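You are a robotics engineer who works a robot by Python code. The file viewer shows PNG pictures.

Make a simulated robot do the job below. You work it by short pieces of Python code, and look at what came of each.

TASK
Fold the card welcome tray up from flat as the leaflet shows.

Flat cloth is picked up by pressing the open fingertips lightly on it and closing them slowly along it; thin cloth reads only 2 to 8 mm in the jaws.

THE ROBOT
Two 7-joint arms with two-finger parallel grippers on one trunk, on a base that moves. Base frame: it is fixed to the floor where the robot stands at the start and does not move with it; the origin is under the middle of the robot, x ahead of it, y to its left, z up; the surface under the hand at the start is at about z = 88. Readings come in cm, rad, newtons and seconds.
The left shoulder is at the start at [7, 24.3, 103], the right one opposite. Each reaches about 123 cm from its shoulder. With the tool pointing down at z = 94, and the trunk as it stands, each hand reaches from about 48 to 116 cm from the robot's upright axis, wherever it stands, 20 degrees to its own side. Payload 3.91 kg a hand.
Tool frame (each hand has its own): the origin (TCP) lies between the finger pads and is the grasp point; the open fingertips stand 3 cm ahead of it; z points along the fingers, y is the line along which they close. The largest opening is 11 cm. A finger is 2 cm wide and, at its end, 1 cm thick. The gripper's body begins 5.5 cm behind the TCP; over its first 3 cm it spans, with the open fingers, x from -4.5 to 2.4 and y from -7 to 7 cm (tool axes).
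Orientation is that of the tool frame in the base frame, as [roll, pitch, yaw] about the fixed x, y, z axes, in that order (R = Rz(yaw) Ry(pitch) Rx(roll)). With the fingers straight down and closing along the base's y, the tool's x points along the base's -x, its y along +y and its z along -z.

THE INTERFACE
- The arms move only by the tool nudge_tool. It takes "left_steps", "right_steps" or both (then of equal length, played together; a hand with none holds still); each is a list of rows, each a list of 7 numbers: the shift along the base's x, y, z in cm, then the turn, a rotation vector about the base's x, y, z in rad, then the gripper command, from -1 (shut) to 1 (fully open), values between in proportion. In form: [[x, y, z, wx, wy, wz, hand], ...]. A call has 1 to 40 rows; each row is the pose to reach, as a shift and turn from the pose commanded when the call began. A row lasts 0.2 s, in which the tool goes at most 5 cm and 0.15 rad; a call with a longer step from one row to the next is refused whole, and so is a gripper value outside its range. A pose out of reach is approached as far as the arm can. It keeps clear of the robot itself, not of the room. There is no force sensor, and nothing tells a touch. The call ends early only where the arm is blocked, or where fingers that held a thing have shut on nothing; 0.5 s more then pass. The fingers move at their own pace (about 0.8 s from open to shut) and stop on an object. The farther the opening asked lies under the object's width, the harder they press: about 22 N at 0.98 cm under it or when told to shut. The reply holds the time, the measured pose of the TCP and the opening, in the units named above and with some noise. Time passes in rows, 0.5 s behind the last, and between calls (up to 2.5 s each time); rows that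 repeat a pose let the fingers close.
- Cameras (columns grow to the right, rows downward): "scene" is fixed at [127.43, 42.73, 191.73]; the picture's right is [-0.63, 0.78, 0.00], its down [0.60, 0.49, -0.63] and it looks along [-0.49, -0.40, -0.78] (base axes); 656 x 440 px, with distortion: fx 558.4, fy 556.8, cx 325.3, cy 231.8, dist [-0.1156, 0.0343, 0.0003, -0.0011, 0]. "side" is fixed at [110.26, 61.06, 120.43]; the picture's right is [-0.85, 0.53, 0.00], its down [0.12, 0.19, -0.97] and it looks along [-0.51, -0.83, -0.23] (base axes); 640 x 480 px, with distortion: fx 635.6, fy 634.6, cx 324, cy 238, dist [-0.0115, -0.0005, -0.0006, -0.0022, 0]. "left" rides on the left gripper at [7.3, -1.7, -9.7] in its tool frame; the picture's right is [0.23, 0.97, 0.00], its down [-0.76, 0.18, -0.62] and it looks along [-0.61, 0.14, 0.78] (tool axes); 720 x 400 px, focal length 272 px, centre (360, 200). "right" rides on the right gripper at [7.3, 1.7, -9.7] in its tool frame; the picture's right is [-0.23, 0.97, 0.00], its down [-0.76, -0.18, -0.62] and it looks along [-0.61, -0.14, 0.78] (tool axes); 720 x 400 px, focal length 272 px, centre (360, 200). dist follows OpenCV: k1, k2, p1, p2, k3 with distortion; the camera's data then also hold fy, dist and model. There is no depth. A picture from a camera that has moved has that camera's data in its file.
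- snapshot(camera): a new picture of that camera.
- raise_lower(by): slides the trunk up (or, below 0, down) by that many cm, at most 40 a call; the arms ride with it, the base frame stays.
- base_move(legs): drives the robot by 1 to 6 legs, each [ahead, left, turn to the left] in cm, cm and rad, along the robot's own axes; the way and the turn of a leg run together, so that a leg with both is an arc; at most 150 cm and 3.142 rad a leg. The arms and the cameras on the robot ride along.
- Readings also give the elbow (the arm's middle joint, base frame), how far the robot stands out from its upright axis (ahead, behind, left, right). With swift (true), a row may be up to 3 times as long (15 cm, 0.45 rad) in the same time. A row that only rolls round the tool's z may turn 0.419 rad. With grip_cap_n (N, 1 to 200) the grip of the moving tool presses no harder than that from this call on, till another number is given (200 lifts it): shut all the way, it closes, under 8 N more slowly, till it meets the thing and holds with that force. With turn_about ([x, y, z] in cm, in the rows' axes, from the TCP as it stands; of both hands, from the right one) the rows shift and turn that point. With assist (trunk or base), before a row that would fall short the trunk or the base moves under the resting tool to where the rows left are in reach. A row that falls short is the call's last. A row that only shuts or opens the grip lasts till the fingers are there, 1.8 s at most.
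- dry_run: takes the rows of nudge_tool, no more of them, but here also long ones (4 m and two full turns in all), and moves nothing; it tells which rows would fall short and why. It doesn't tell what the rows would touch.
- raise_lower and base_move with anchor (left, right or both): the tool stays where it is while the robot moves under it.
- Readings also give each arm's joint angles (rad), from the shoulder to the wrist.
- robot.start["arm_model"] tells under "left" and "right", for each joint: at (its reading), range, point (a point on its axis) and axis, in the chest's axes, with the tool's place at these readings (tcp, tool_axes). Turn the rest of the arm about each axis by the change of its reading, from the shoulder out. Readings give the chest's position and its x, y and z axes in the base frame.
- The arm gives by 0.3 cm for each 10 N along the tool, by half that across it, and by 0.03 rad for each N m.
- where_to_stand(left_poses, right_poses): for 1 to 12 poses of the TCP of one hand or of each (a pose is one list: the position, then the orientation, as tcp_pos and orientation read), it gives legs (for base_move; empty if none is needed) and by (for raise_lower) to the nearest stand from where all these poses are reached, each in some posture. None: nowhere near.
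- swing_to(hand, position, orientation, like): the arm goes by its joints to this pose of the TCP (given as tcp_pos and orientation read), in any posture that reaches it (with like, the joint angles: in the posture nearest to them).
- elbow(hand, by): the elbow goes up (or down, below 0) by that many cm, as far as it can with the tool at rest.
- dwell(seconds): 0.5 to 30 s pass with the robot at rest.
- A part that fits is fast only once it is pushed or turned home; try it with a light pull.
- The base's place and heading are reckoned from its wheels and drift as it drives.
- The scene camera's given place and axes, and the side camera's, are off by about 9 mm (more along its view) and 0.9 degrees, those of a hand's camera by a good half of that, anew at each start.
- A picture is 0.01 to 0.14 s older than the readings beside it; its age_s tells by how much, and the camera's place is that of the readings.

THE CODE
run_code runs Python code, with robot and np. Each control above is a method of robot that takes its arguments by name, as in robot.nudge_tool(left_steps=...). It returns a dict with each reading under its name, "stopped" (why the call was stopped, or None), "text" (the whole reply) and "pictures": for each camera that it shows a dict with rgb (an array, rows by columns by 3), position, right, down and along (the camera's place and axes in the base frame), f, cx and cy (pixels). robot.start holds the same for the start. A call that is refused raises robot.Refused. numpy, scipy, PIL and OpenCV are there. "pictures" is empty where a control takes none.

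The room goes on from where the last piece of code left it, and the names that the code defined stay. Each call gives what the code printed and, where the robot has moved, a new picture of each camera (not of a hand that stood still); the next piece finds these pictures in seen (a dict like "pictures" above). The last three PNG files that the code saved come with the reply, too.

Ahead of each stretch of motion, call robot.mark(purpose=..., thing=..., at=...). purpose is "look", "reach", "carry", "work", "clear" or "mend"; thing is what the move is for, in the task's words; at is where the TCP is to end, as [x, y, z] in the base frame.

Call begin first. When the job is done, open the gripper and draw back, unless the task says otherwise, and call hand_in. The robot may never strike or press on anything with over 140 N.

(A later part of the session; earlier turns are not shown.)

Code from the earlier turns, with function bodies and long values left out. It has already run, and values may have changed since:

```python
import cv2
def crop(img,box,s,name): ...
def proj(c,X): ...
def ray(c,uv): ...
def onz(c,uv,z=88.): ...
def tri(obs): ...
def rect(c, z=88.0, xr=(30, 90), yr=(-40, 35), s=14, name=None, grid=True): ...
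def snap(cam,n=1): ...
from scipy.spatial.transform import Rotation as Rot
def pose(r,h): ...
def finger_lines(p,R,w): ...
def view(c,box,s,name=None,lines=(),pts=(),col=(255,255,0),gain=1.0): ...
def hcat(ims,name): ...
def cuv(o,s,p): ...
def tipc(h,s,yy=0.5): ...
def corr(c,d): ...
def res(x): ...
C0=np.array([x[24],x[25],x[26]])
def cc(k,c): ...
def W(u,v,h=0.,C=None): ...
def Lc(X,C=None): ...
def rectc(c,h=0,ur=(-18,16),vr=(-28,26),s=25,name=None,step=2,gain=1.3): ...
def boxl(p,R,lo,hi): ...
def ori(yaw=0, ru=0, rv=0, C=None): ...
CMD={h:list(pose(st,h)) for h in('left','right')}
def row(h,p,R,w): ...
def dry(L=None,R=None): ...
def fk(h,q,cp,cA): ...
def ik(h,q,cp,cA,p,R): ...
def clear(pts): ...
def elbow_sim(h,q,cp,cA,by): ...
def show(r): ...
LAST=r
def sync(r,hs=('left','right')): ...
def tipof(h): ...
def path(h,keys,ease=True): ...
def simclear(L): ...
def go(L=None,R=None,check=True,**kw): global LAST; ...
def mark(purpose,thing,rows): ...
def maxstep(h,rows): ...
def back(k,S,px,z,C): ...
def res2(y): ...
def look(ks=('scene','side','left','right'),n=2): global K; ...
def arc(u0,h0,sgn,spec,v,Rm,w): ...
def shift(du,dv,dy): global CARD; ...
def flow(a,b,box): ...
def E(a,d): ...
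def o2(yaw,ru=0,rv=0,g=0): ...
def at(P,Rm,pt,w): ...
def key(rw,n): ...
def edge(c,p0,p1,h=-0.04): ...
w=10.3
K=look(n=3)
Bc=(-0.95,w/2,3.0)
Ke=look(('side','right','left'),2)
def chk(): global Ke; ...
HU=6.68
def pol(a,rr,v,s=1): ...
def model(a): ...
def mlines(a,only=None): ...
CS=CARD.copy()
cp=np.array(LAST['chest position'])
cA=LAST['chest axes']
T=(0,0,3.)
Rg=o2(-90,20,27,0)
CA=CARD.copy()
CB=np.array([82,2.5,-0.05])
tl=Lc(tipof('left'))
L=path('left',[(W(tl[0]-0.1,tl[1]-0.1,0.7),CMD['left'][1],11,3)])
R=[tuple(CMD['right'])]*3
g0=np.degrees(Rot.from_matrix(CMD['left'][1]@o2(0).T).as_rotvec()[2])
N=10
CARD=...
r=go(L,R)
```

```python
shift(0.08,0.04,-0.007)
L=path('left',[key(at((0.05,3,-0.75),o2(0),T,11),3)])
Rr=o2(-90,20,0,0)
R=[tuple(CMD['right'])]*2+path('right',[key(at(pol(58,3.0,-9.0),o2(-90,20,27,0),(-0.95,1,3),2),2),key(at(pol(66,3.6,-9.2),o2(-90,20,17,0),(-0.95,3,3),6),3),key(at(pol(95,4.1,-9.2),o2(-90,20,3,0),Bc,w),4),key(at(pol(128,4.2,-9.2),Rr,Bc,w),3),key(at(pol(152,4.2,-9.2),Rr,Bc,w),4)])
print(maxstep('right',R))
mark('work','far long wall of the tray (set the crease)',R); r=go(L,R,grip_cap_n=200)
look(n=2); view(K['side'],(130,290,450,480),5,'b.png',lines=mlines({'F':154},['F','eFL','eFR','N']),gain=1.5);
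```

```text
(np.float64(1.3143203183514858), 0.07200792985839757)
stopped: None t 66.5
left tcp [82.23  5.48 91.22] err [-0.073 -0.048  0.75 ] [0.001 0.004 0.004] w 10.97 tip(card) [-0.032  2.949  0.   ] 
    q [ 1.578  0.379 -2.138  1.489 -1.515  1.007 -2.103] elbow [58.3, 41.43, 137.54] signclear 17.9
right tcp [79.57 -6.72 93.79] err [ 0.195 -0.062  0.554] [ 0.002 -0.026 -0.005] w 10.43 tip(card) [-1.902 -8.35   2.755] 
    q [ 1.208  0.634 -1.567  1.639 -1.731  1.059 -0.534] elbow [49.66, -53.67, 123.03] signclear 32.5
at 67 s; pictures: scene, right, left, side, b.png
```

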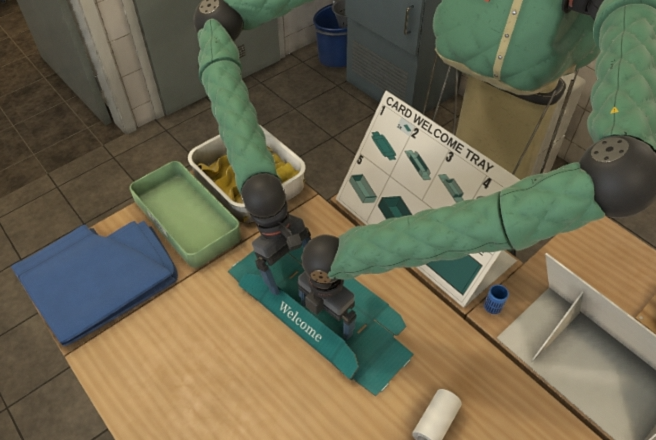

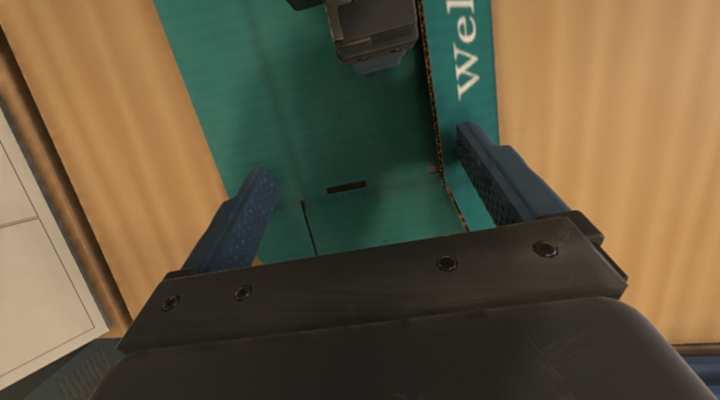

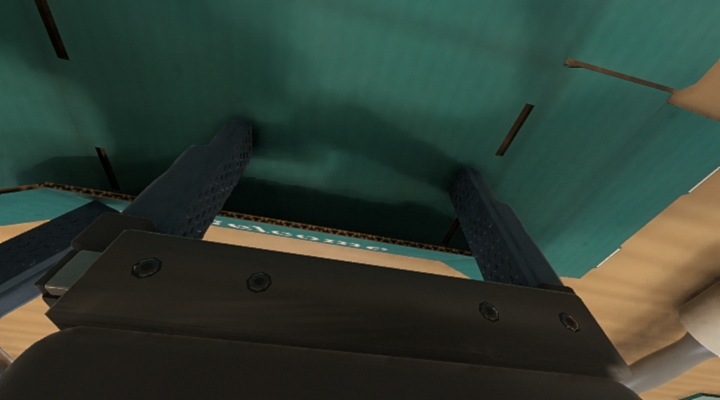

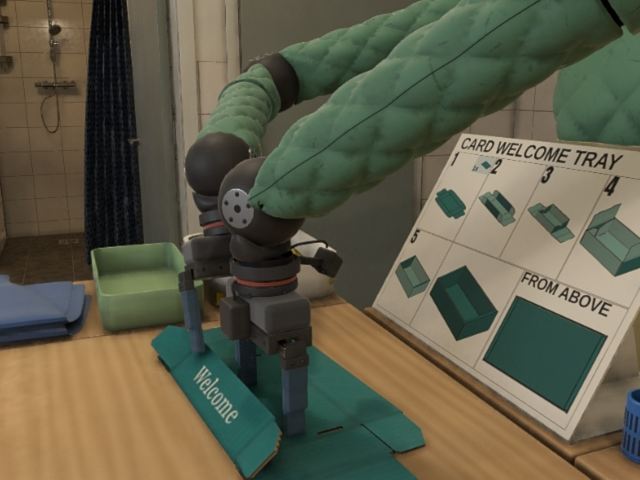

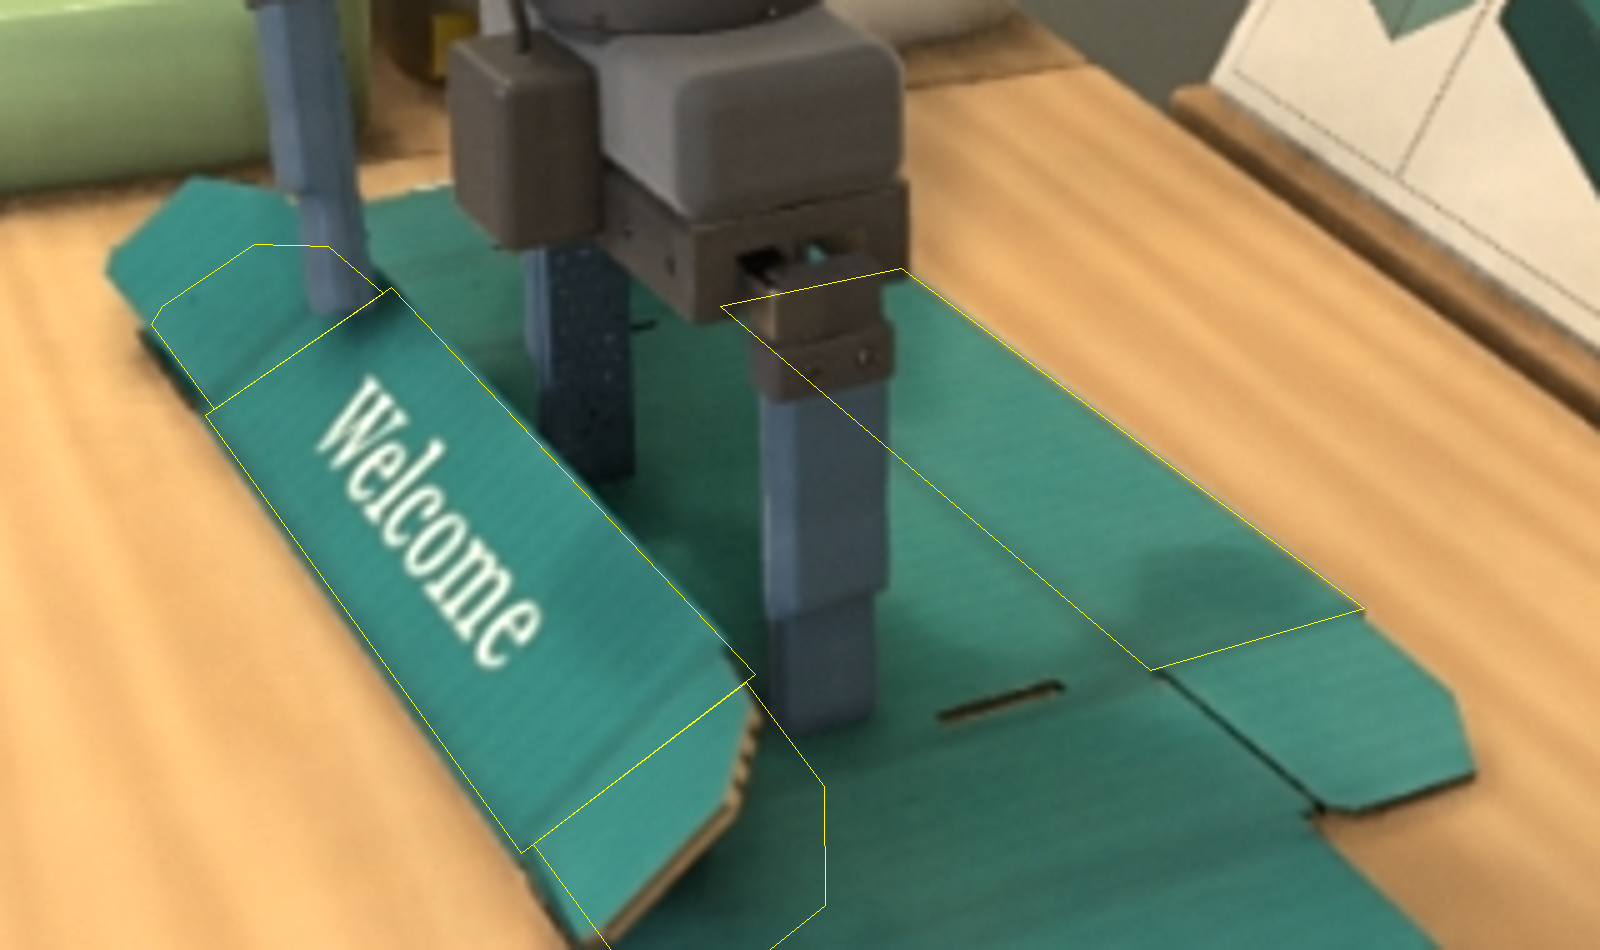

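```python
R=path('right',[key(at(pol(131,4.2,-9.2),Rr,Bc,w),3)]); R+=[R[-1]]*10
mark('work','far long wall of the tray (hold the crease)',R); r=go(R=R)
Kh=look(('side',),2)
R=path('right',[key(at(pol(105,4.2,-9.2),Rr,Bc,w),3),key(at(pol(75,4.9,-9.2),Rr,Bc,w),4),key(at((8.0,-9.2,5.9),Rr,Bc,w),2)])
mark('clear','far long wall of the tray',R); r=go(R=R)
look(n=2)
hcat([view(Kh['side'],(130,290,310,480),5,lines=mlines({'F':131},['F','eFL','eFR','N']),gain=1.5),view(K['side'],(130,290,310,480),5,lines=mlines({'F':63},['F','eFL','eFR','N']),gain=1.5)],'a.png');
```

```text
stopped: None t 70.1
left tcp [82.24  5.47 91.22] err [-0.063 -0.058  0.75 ] [0.001 0.004 0.001] w 10.97 tip(card) [-0.021  2.94   0.   ] 
    q [ 1.58   0.38  -2.138  1.491 -1.517  1.007 -2.103] elbow [58.3, 41.43, 137.54] signclear 17.9
right tcp [80.35 -6.76 94.59] err [ 0.023 -0.048  0.156] [-0.    -0.001 -0.002] w 10.32 tip(card) [-1.193 -8.354  3.551] 
    q [ 1.23   0.627 -1.574  1.62  -1.686  1.075 -0.553] elbow [50.07, -52.93, 123.67] signclear 33.1
stopped: None t 72.4
left tcp [82.24  5.47 91.22] err [-0.063 -0.058  0.75 ] [0.001 0.004 0.001] w 10.97 tip(card) [-0.021  2.94   0.   ] 
    q [ 1.58   0.38  -2.138  1.492 -1.517  1.007 -2.101] elbow [58.3, 41.43, 137.54] signclear 17.9
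right tcp [84.4  -6.99 97.23] err [ 0.004 -0.045 -0.034] [ 0.     0.003 -0.002] w 10.29 tip(card) [ 2.849 -8.353  6.191] 
    q [ 1.26   0.595 -1.545  1.534 -1.63   1.119 -0.616] elbow [51.43, -51.41, 124.29] signclear 33.1
at 72 s; pictures: scene, right, side, a.png
```

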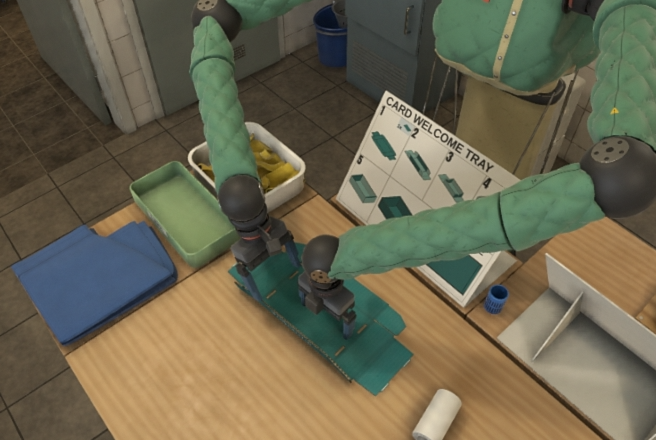

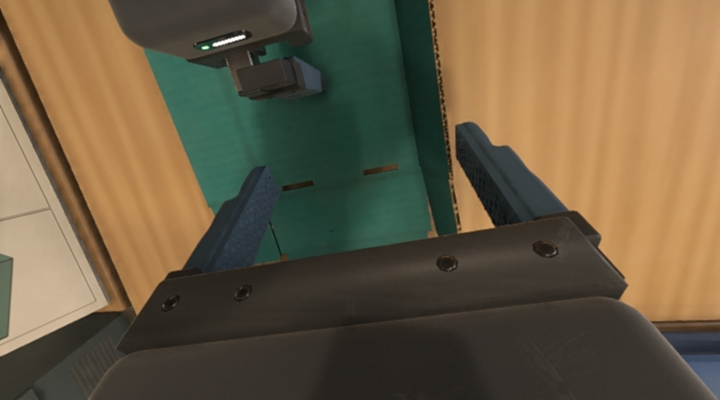

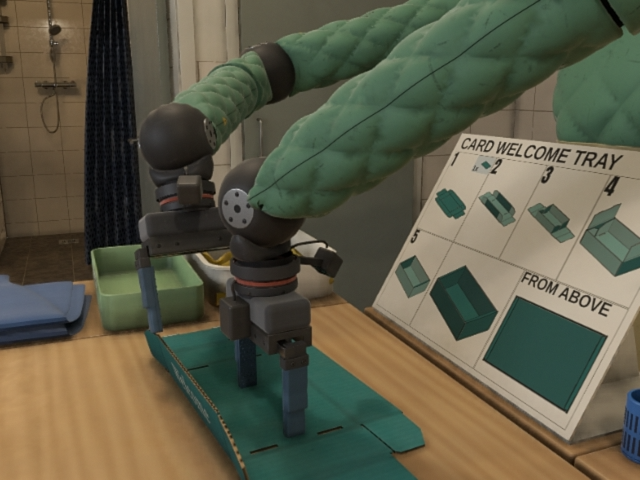

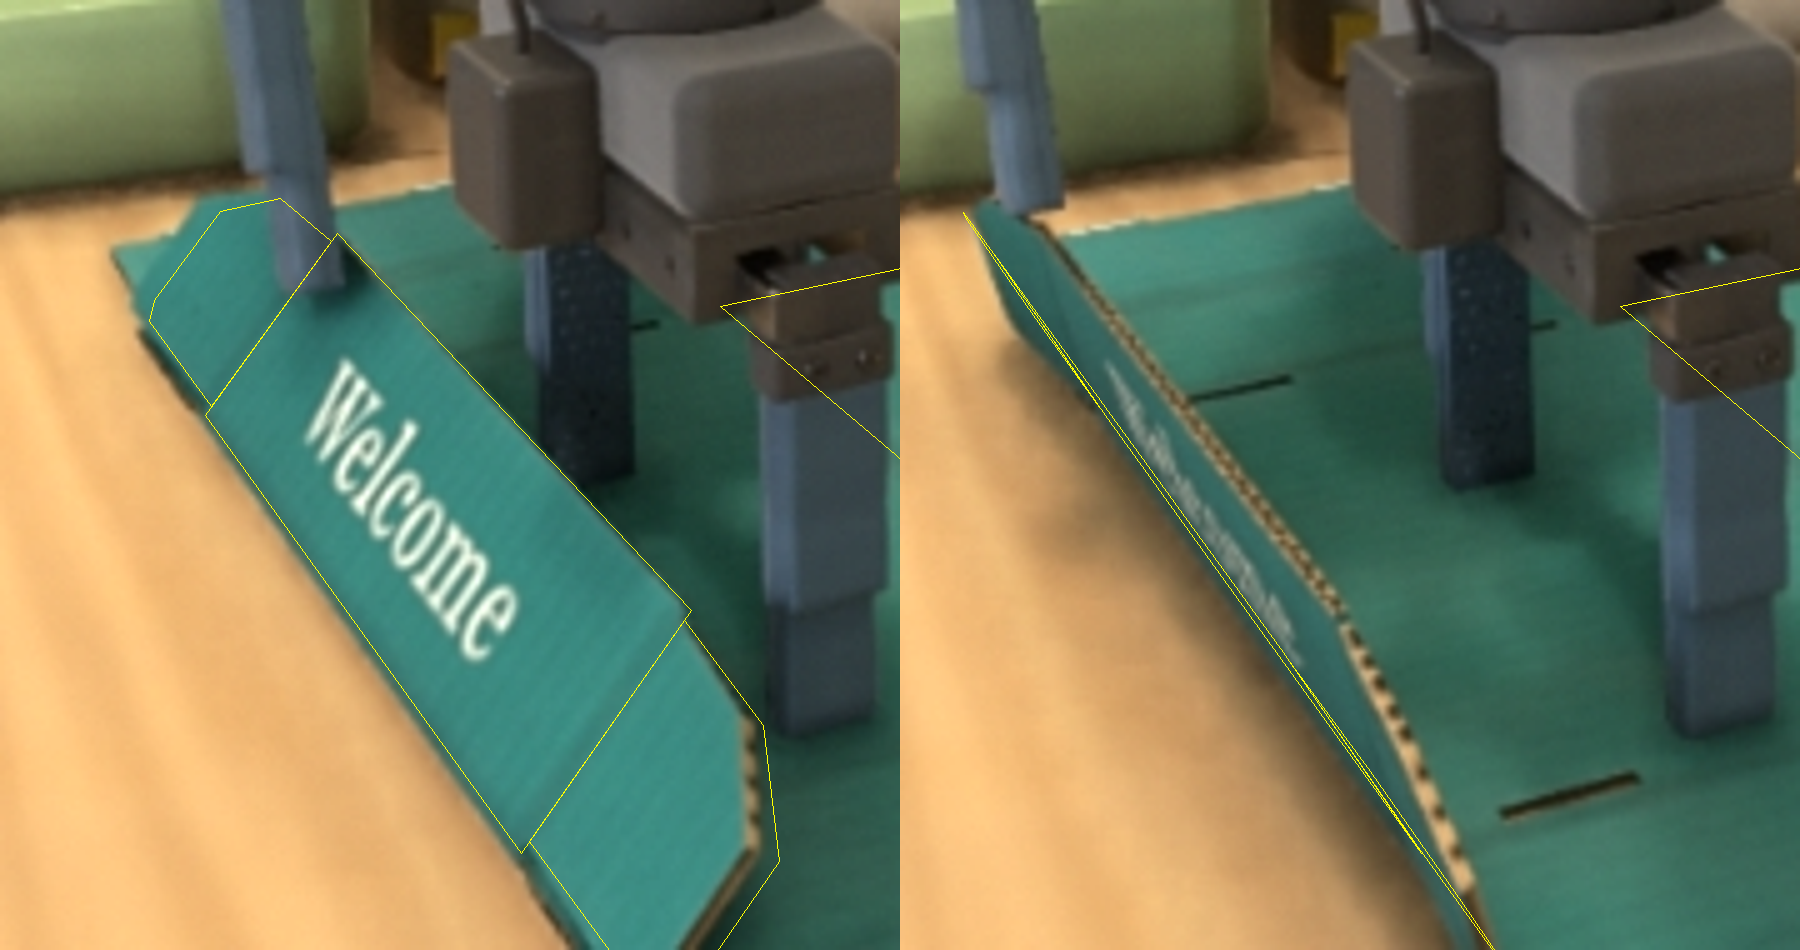

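```python
def fitangle(c,uv,fn,rng):
    d=[np.linalg.norm(proj(c,W(*fn(a)))[0]-uv) for a in rng]; i=int(np.argmin(d)); return rng[i],round(d[i],1)
print(fitangle(K['side'],cuv((130,290),5,(1340-900,612)),lambda a:model({'F':a})['F'][1],np.arange(50,100,.5)))
print(fitangle(K['side'],cuv((130,290),5,(1468-900,890)),lambda a:model({'F':77,'eFL':a})['eFL'][3],np.arange(-30,30,.5)))
ST={'F':77,'eFL':-3,'eFR':-3}
view(K['right'],(100,0,560,280),3,'a.png',lines=mlines(ST),gain=1.6)
rectc(K['left'],ur=(-14,10),vr=(-24,24),s=30,step=1,name='b.png')
for v in (-2,-4,-6): print(edge(K['right'],(-10.8,v),(-13,v)))
for v in (-5,0,5,9): print('side',edge(K['side'],(-10.8,v),(-13,v)))
```

```text
(np.float64(75.5), np.float64(1.0))
(np.float64(-6.5), np.float64(0.3))
[-11.806  -2.   ]
[-11.817  -4.   ]
[-11.806  -6.   ]
side [-11.872  -5.   ]
side [-11.861   0.   ]
side [-11.85   5.  ]
side [-11.828   9.   ]
at 72 s; pictures: a.png, b.png
```

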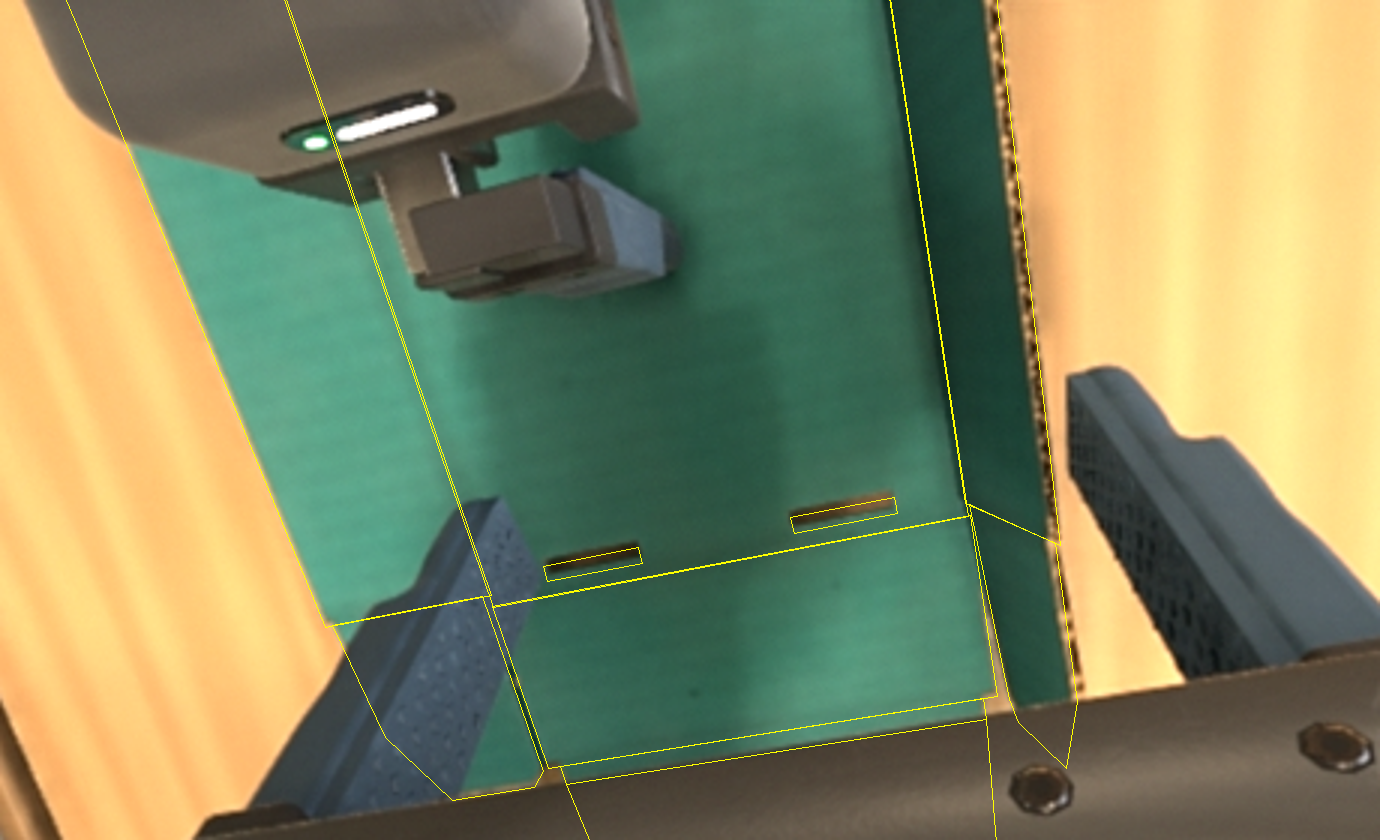

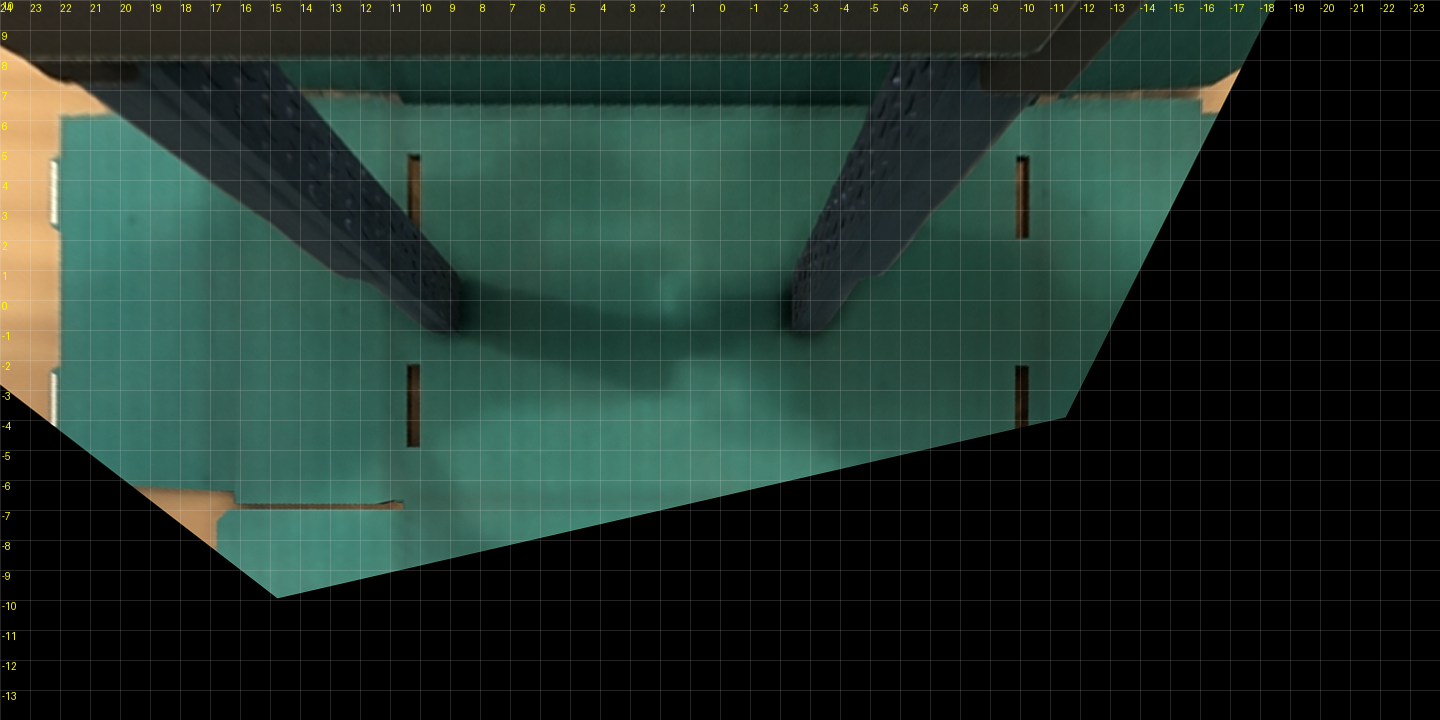

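```python
shift(0.03,0.08,0.0)
def spheres(h,p,Rm,ww):
    s=1 if h=='right' else -1
    S=[((8.2,s*1.9,-10.7),1.9),((6,s*1.4,-11.8),1.0),((4.5,s*1.0,-12.5),1.0),((0,0,-19),4.6),((0,0,-13),3.7),((-3.2,0,-7.7),2.4)]
    S+=[((0,y,-7.8),3.0) for y in(-4.2,-2,0,2,4.2)]
    S+=[((0,q*(ww/2+0.7),z),1.3) for q in(1,-1) for z in(-6,-4,-2,0)]+[((0,q*(ww/2+0.5),2.2),1.1) for q in (1,-1)]
    return np.array([p+Rm@np.array(c,float) for c,_ in S]),np.array([a for _,a in S])
def gap(L=None,R=None):
    L=L or [CMD['left']]; R=R or [CMD['right']]; m=99
    for i in range(max(len(L),len(R))):
        a,ra=spheres('left',*L[min(i,len(L)-1)]); b,rb=spheres('right',*R[min(i,len(R)-1)])
        m=min(m,(np.linalg.norm(a[:,None]-b[None],axis=2)-ra[:,None]-rb[None]).min())
    return round(float(m),2)
An=(0.95,-w/2,3.0); Bn=(-0.95,-w/2,3.0); Bqn=(-0.95,-w/2,2.7); v0=-7.3; vb=v0-1.9
L=path('left',[key(at((0,2.95,0.4),o2(0),T,11),2),key(at((0,6.4,0.4),o2(0),T,11),4),key(at((0,6.5,-0.9),o2(0),T,11),3)])
Rr=o2(-90,-0.5,-1.6,-3)
R=path('right',[key(at((-8.5,v0,5),o2(-90,14,-1,-1),An,w),5),key(at((-12.3,v0,0.6),Rr,An,w),6),key(at((-12.3,v0,-0.5),Rr,An,w),3)])
print(maxstep('right',R),gap(L,R),gap(L[-1:],[at((-11.38,v0,-0.3),Rr,An,w)]))
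assert gap(L,R)>1
mark('reach','near long wall of the tray',R); r=go(L,R)
look(n=2)
for v in (-2,-4,-6): print(edge(K['right'],(-10.8,v),(-13,v)))
hcat([rectc(K['right'],ur=(-16,0),vr=(-16,2),s=50,step=1),view(K['right'],(225,145,305,225),9,gain=1.6)],'a.png');
```

```text
(np.float64(1.6712920009871879), 0.05781894545584701) 1.73 1.32
stopped: None t 75.3
left tcp [82.43  9.01 91.34] err [-0.057 -0.094  1.02 ] [-0.001  0.001  0.003] w 10.99 tip(card) [-0.054  6.402  0.12 ] 
    q [ 1.588  0.428 -2.152  1.508 -1.522  0.993 -2.133] elbow [57.65, 43.97, 137.96] signclear 16.7
right tcp [74.24 -5.43 91.18] err [-0.113  0.014  0.309] [-0.     0.002  0.003] w 10.26 tip(card) [-7.33  -8.511 -0.039] 
    q [ 1.278  0.541 -1.721  1.703 -1.904  1.314 -0.234] elbow [52.98, -48.77, 124.5] signclear 27.8
[-11.795  -2.   ]
[-11.806  -4.   ]
[-11.817  -6.   ]
at 75 s; pictures: scene, right, left, side, a.png
```

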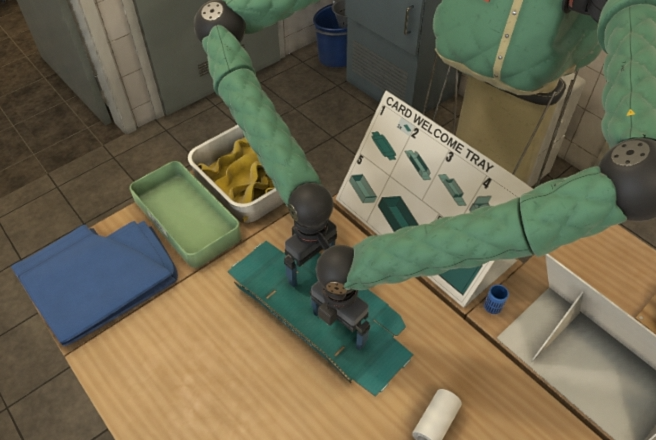

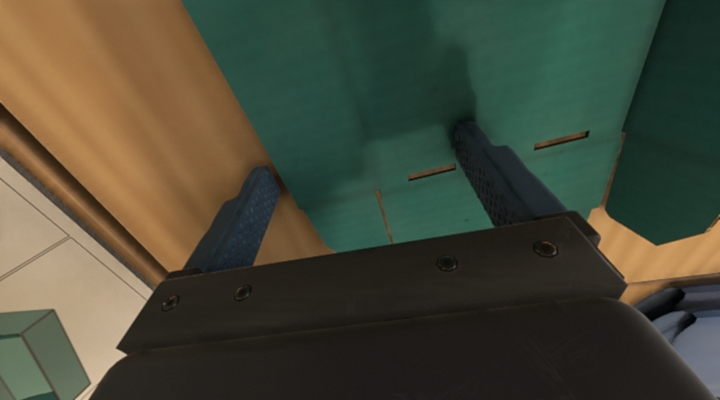

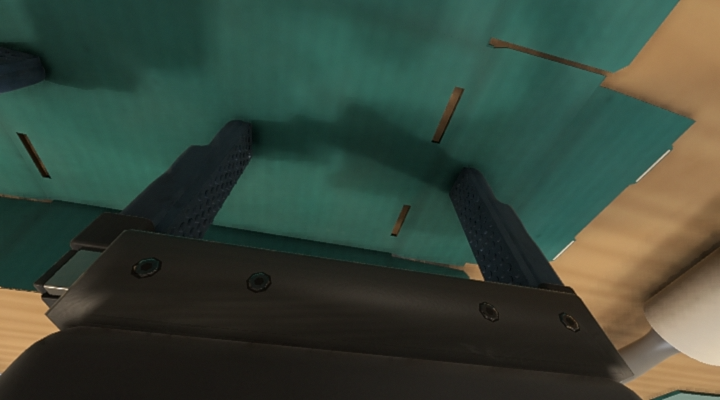

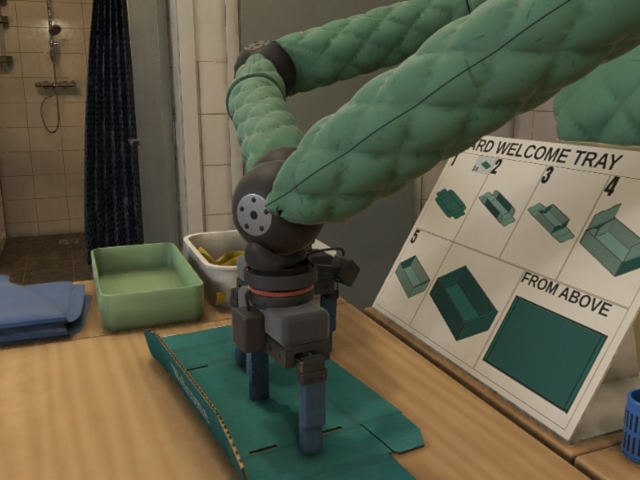

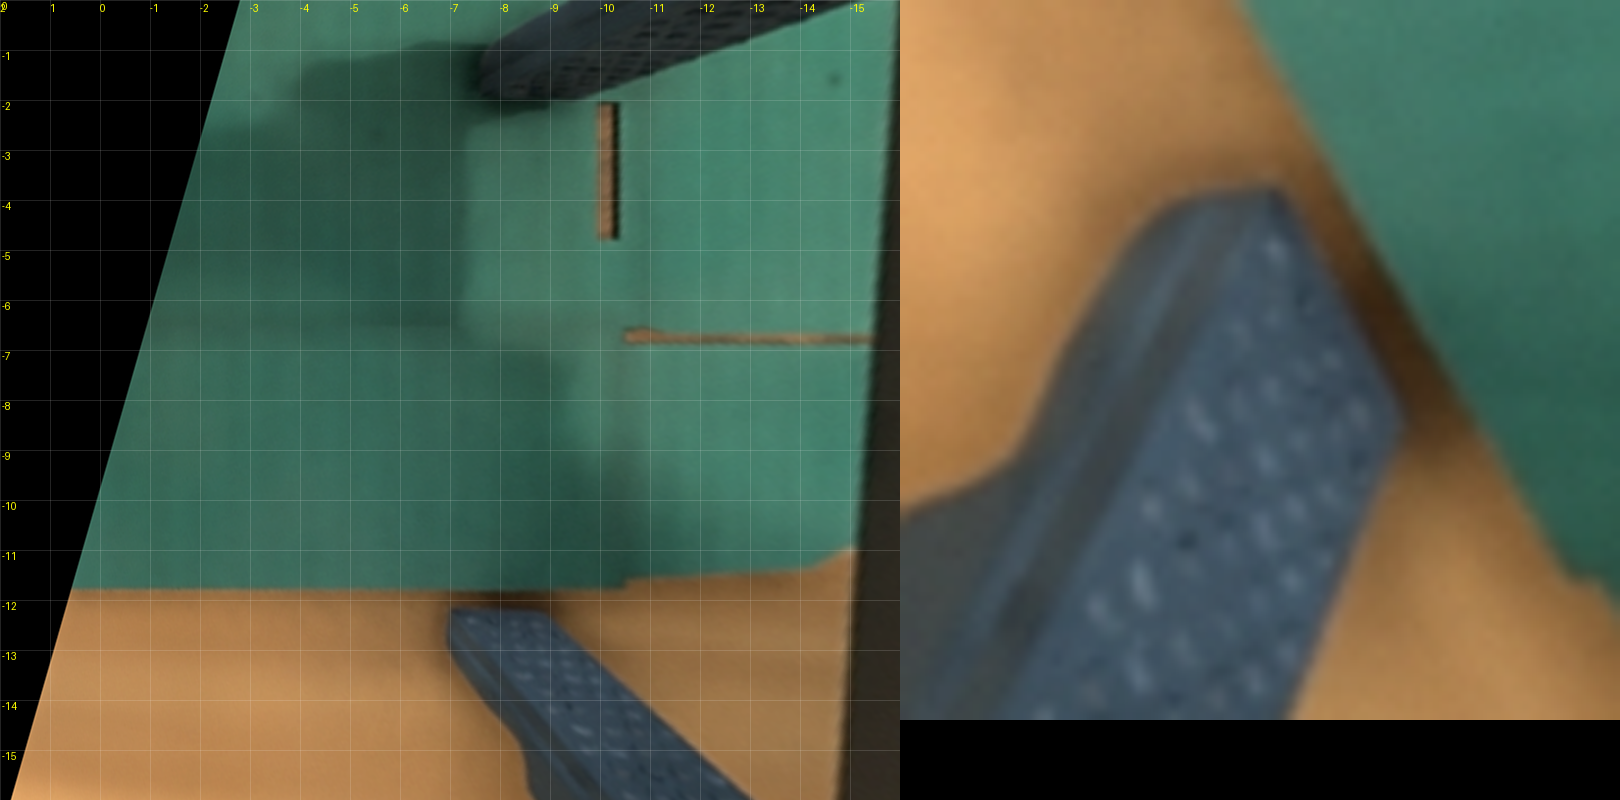

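```python
R=[at((u,v0,h),Rr,An,w) for u,h in [(-12.0,-0.5),(-11.7,-0.5),(-11.38,-0.44),(-11.33,-0.32)]]
R+=[at((-11.36,vb,-0.28),o2(-90,7.3,-1.6,-0.2),Bn,w),at((-11.3,vb,-0.14),o2(-90,11,-8,3),Bn,w)]
print(maxstep('right',R),gap(None,R))
mark('work','near long wall of the tray (get a finger under its edge)',R); r=go(R=R)
def chk2():
    global Ke
    Ke=look(('side','right'),2)
    hcat([view(Ke['right'],(225,145,305,225),8,gain=1.6),view(Ke['side'],(350,400,440,460),9,gain=1.5,lines=mlines({},['N','eNL']))],'a.png')
chk2()
```

```text
(np.float64(0.8031946438845468), 0.1459073480399735) 1.24
stopped: None t 77.0
left tcp [82.35  9.03 91.3 ] err [-0.137 -0.074  0.98 ] [ 0.001 -0.002  0.01 ] w 11.0 tip(card) [-0.126  6.424  0.08 ] 
    q [ 1.588  0.428 -2.152  1.506 -1.522  0.991 -2.128] elbow [57.65, 43.97, 137.96] signclear 16.7
right tcp [74.83 -5.55 91.94] err [-0.147  0.039  0.048] [ 0.004  0.009 -0.004] w 10.36 tip(card) [-6.453 -7.965  0.803] 
    q [ 1.246  0.623 -1.682  1.766 -1.963  1.105 -0.353] elbow [50.23, -52.57, 124.04] signclear 27.8
at 77 s; pictures: scene, right, side, a.png
```

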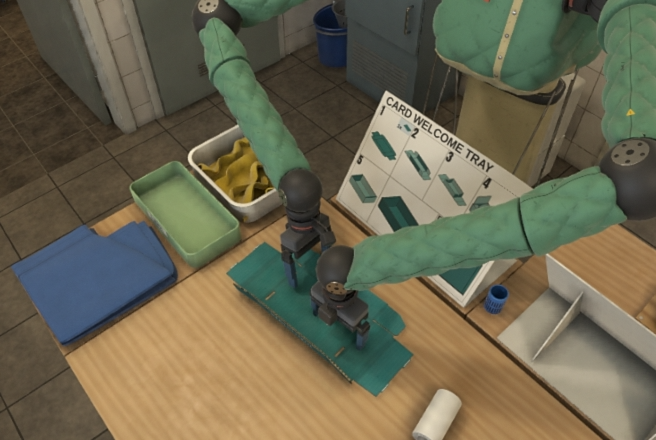

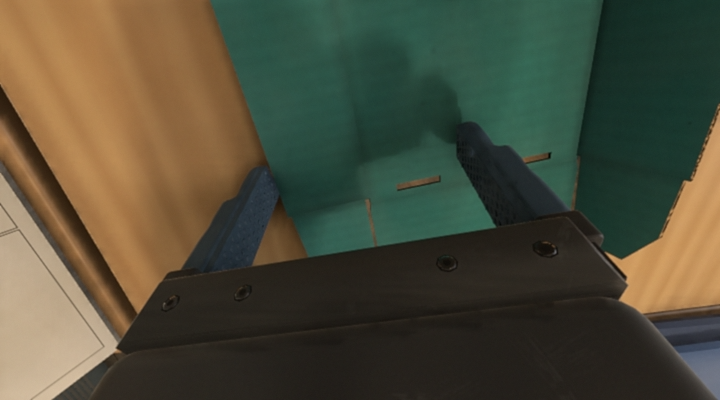

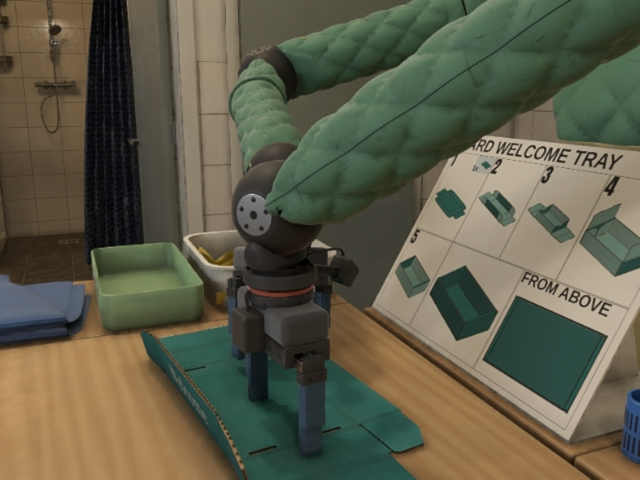

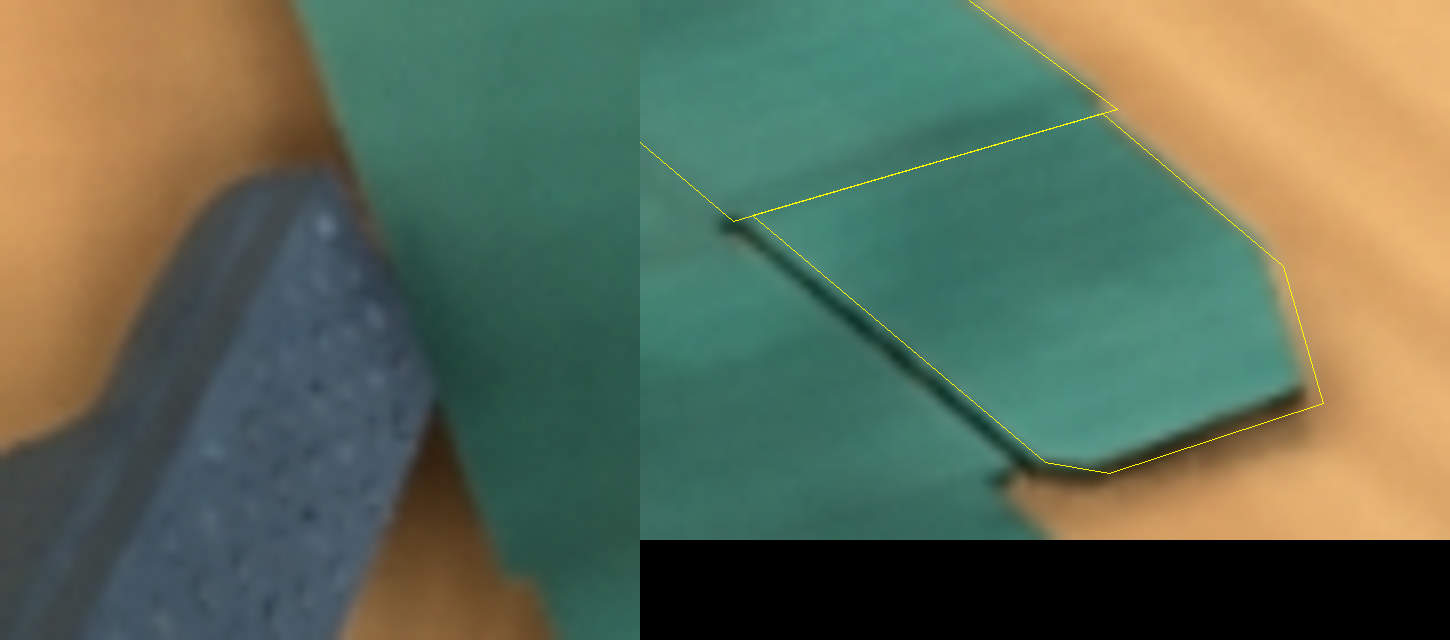

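```python
R=[at((-11.33+0.17*s,vb-0.06,-0.2+0.95*np.sin(np.radians(8+22*s))+0.29*np.cos(np.radians(8+22*s))),o2(-90,11,-8-22*s,3),Bqn,w) for s in (0.15,0.36,0.58,0.8,1.0)]
R+=[at((u,vb-0.06,h),o2(-90,11,-a,3),Bqn,w) for u,h,a in [(-11.08,0.72,34),(-10.98,0.95,37),(-10.87,1.25,39),(-10.72,1.6,40)]]
print(maxstep('right',R),gap(None,R))
mark('work','near long wall of the tray (fold up)',R); r=go(R=R); chk2()
```

```text
(np.float64(0.5210074713100352), 0.08447393579652568) 4.24
stopped: None t 79.2
left tcp [82.56  9.02 91.37] err [ 0.073 -0.084  1.05 ] [-0.001 -0.007  0.017] w 11.0 tip(card) [0.099 6.419 0.15 ] 
    q [ 1.59   0.429 -2.152  1.506 -1.524  0.991 -2.121] elbow [57.09, 43.9, 137.87] signclear 16.8
right tcp [72.82 -5.69 95.09] err [-0.193 -0.077 -0.21 ] [-0.005  0.018  0.001] w 10.47 tip(card) [-6.989 -8.161  4.578] 
    q [ 1.187  0.696 -1.705  2.009 -2.712  1.103 -0.016] elbow [47.43, -56.27, 122.17] signclear 19.3
at 79 s; pictures: scene, right, side, a.png
```

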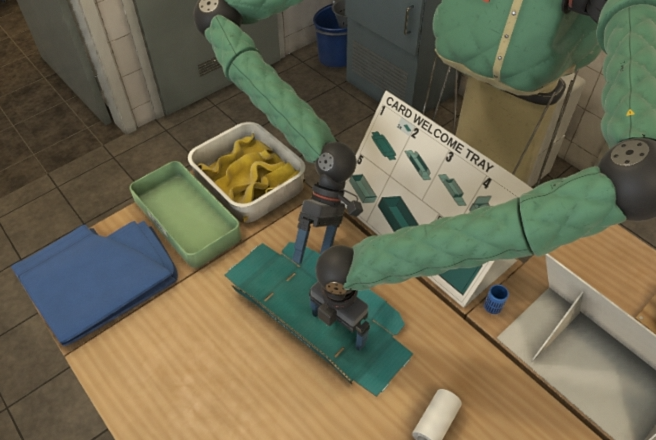

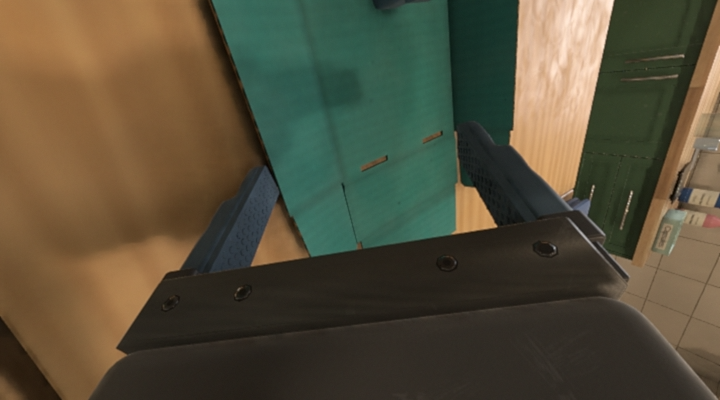

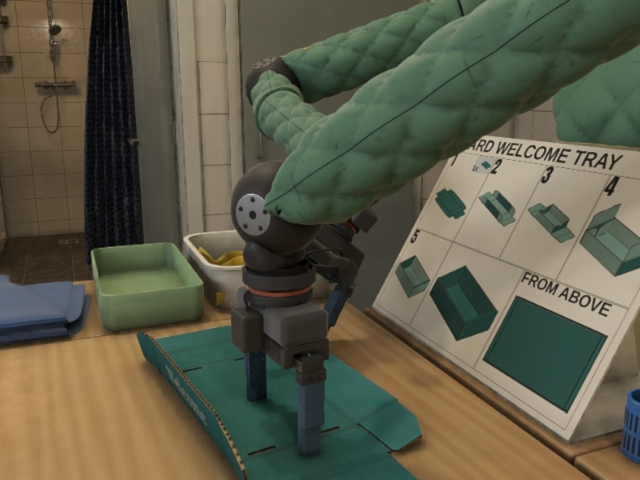

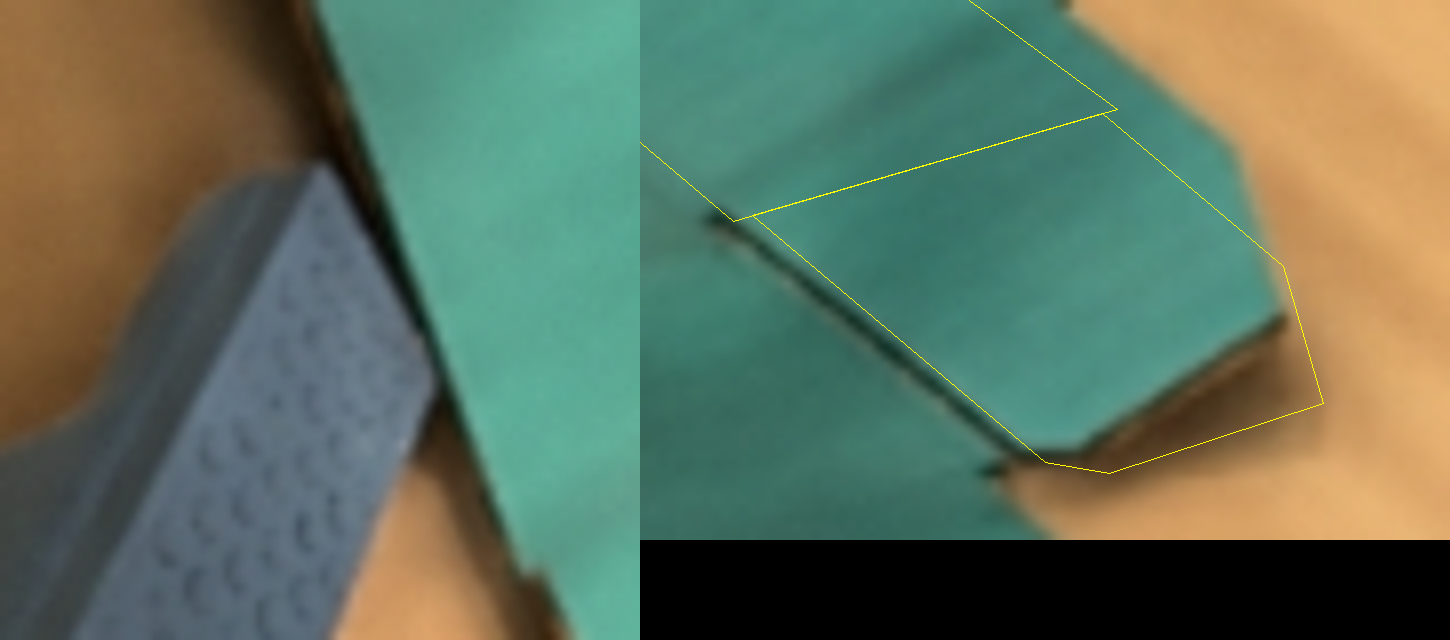

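```python
def slotpos(c,su,sv):
    s=30; im=np.array(rectc_raw(c,(su*3.515-2.4,su*3.515+2.4),(sv*10.16-1.0,sv*10.16+1.0),s)).astype(float)
    g=(im[...,1]-im[...,0])/(im[...,1]+im[...,0]+8); m=g<0.55*np.median(g)
    n,lab,stt,cen=cv2.connectedComponentsWithStats(m.astype(np.uint8))
    for i in range(1,n):
        x,y,ww,hh,a=stt[i]
        if 2.4*s<hh<3.2*s and ww<1.0*s and x>0 and x+ww<im.shape[1]: return np.array([su*3.515+2.4-(y+(hh-1)/2)/s,sv*10.16+1.0-cen[i][0]/s])
def rectc_raw(c,ur,vr,s,h=-0.03):
    U,V=np.meshgrid(np.arange(ur[1],ur[0],-1/s),np.arange(vr[1],vr[0],-1/s),indexing='ij')
    uv=proj(c,W(U.ravel(),V.ravel(),np.full(U.size,h)).T).astype(np.float32)
    return cv2.remap(c['rgb'],uv[:,0].reshape(U.shape),uv[:,1].reshape(U.shape),cv2.INTER_CUBIC)
def refit(K,ks=('left','right','side'),apply=True):
    A_=[];b=[]
    for k in ks:
        for su in(1,-1):
            for sv in(1,-1):
                p=slotpos(K[k],su,sv)
                if p is None: continue
                u,v=su*3.515,sv*10.16; print(k,su,sv,p-[u,v]); wv=0.4 if k=='side' else 1
                A_+=[[1,0,-v],[0,wv,u*wv]]; b+=[p[0]-u,(p[1]-v)*wv]
    if len(b)<4: print('too few'); return
    d=np.linalg.lstsq(np.array(A_),np.array(b),rcond=None)[0]; print('shift',d)
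    if apply: shift(*d)
look(n=2); refit(K)
Lb=Lc(CMD['right'][0]+CMD['right'][1]@Bqn); p,Rm,ww=pose(r,'right'); Lm=Lc(p+Rm@[-0.95,-ww/2,2.7])
print(CARD,Lb,np.hypot(Lb[0]+HU,Lb[2]+.1),Lm,np.hypot(Lm[0]+HU,Lm[2]+.1))
```

```text
left 1 1 [ 0.233 -0.018]
left 1 -1 [0.75 0.14]
left -1 1 [ 0.333 -0.195]
right 1 -1 [0.817 0.189]
right -1 -1 [0.867 0.016]
side 1 1 [0.417 0.076]
shift [0.569 0.009 0.024]
[82.685  2.59  -0.033] [-11.509  -8.994   1.6  ] 5.119956906035569 [-11.863  -9.112   1.378] 5.389683714200094
at 79 s; pictures: none, as the robot has not moved
```

```python
Rr=o2(-90,20,0,0)
R=path('right',[key(at(pol(30,4.97,-9.0,-1),o2(-90,11,-42,2),Bqn,w),3),key(at(pol(50,4.5,-9.1,-1),o2(-90,13,-36,1),Bqn,w),4),key(at(pol(75,4.2,-9.2,-1),o2(-90,17,-15,0),Bqn,w),4),key(at(pol(102,4.1,-9.3,-1),o2(-90,20,-3,0),Bqn,w),3),key(at(pol(139,4.1,-9.2,-1),Rr,Bn,w),5)])
R+=[R[-1]]*15
print(maxstep('right',R),gap(None,R))
mark('work','near long wall of the tray (fold up and set the crease)',R); r=go(R=R)
```

```text
(np.float64(1.0355557970951823), 0.10979048997967318) 5.03
stopped: None t 86.0
left tcp [82.58  9.   91.37] err [ 0.093 -0.104  1.05 ] [-0.001 -0.006  0.012] w 11.0 tip(card) [-0.298  6.401  0.15 ] 
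    q [ 1.59   0.429 -2.152  1.51  -1.527  0.99  -2.117] elbow [57.6, 43.89, 138.09] signclear 16.8
right tcp [83.88 -6.77 94.02] err [-0.062  0.019  0.066] [-0.001  0.007 -0.002] w 10.33 tip(card) [ 1.484 -8.293  2.98 ] 
    q [ 1.274  0.583 -1.625  1.513 -1.6    1.054 -0.649] elbow [52.36, -51.03, 125.09] signclear 32.9
at 86 s; pictures: scene, right, side
```

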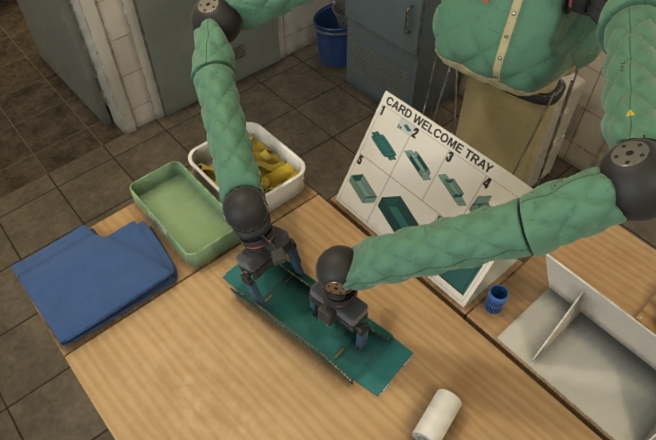

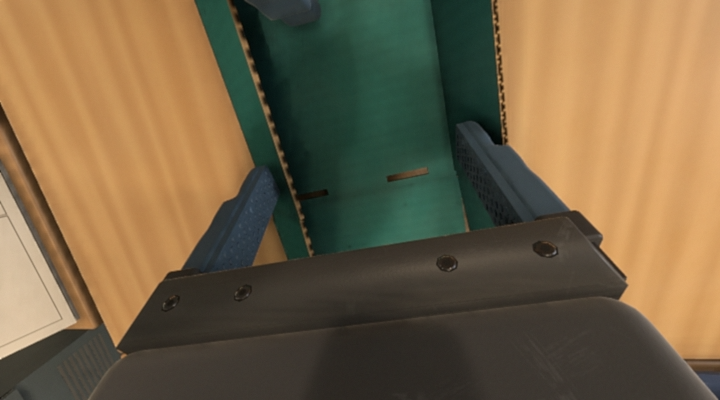

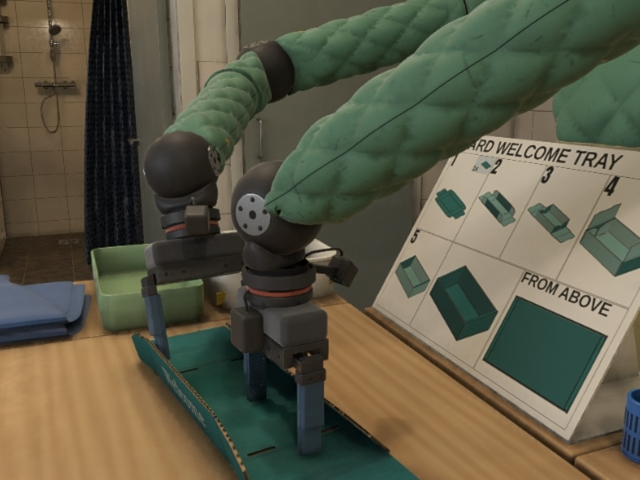

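```python
Kh=look(n=2)
w2=7.; Bn2=(-0.95,-w2/2,3.)
R=path('right',[key(at(pol(108,4.1,-9.2,-1),Rr,Bn2,w2),4),key(at(pol(66,4.4,-9.2,-1),Rr,Bn2,w2),4)])
mark('clear','near long wall of the tray (ease off)',R); r=go(R=R)
look(n=2); refit(K)
hcat([view(Kh['side'],(280,340,440,480),5,lines=mlines({'N':138},['N','eNL']),gain=1.5),view(K['side'],(280,340,440,480),5,lines=mlines({'N':76},['N','eNL']),gain=1.5)],'a.png')
view(K['right'],(100,0,660,280),3,'b.png',lines=mlines({'F':76,'N':76}),gain=1.6);
```

```text
stopped: None t 87.9
left tcp [82.57  9.   91.37] err [ 0.083 -0.104  1.05 ] [-0.001 -0.006  0.012] w 11.0 tip(card) [-0.308  6.4    0.15 ] 
    q [ 1.592  0.429 -2.152  1.51  -1.527  0.991 -2.119] elbow [57.6, 43.89, 138.09] signclear 16.9
right tcp [77.4  -6.62 95.12] err [-0.011 -0.046 -0.164] [-0.     0.001 -0.003] w 7.0 tip(card) [-4.98  -8.353  4.081] 
    q [ 1.274  0.654 -1.641  1.698 -1.676  1.044 -0.515] elbow [49.99, -54.15, 125.57] signclear 32.0
left 1 1 [0.033 0.039]
left 1 -1 [0.467 0.049]
left -1 1 [ 0.033 -0.124]
right 1 -1 [0.3   0.157]
right -1 -1 [0.4   0.016]
side 1 1 [0.15  0.058]
shift [0.231 0.016 0.016]
at 88 s; pictures: scene, right, side, a.png, b.png
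```

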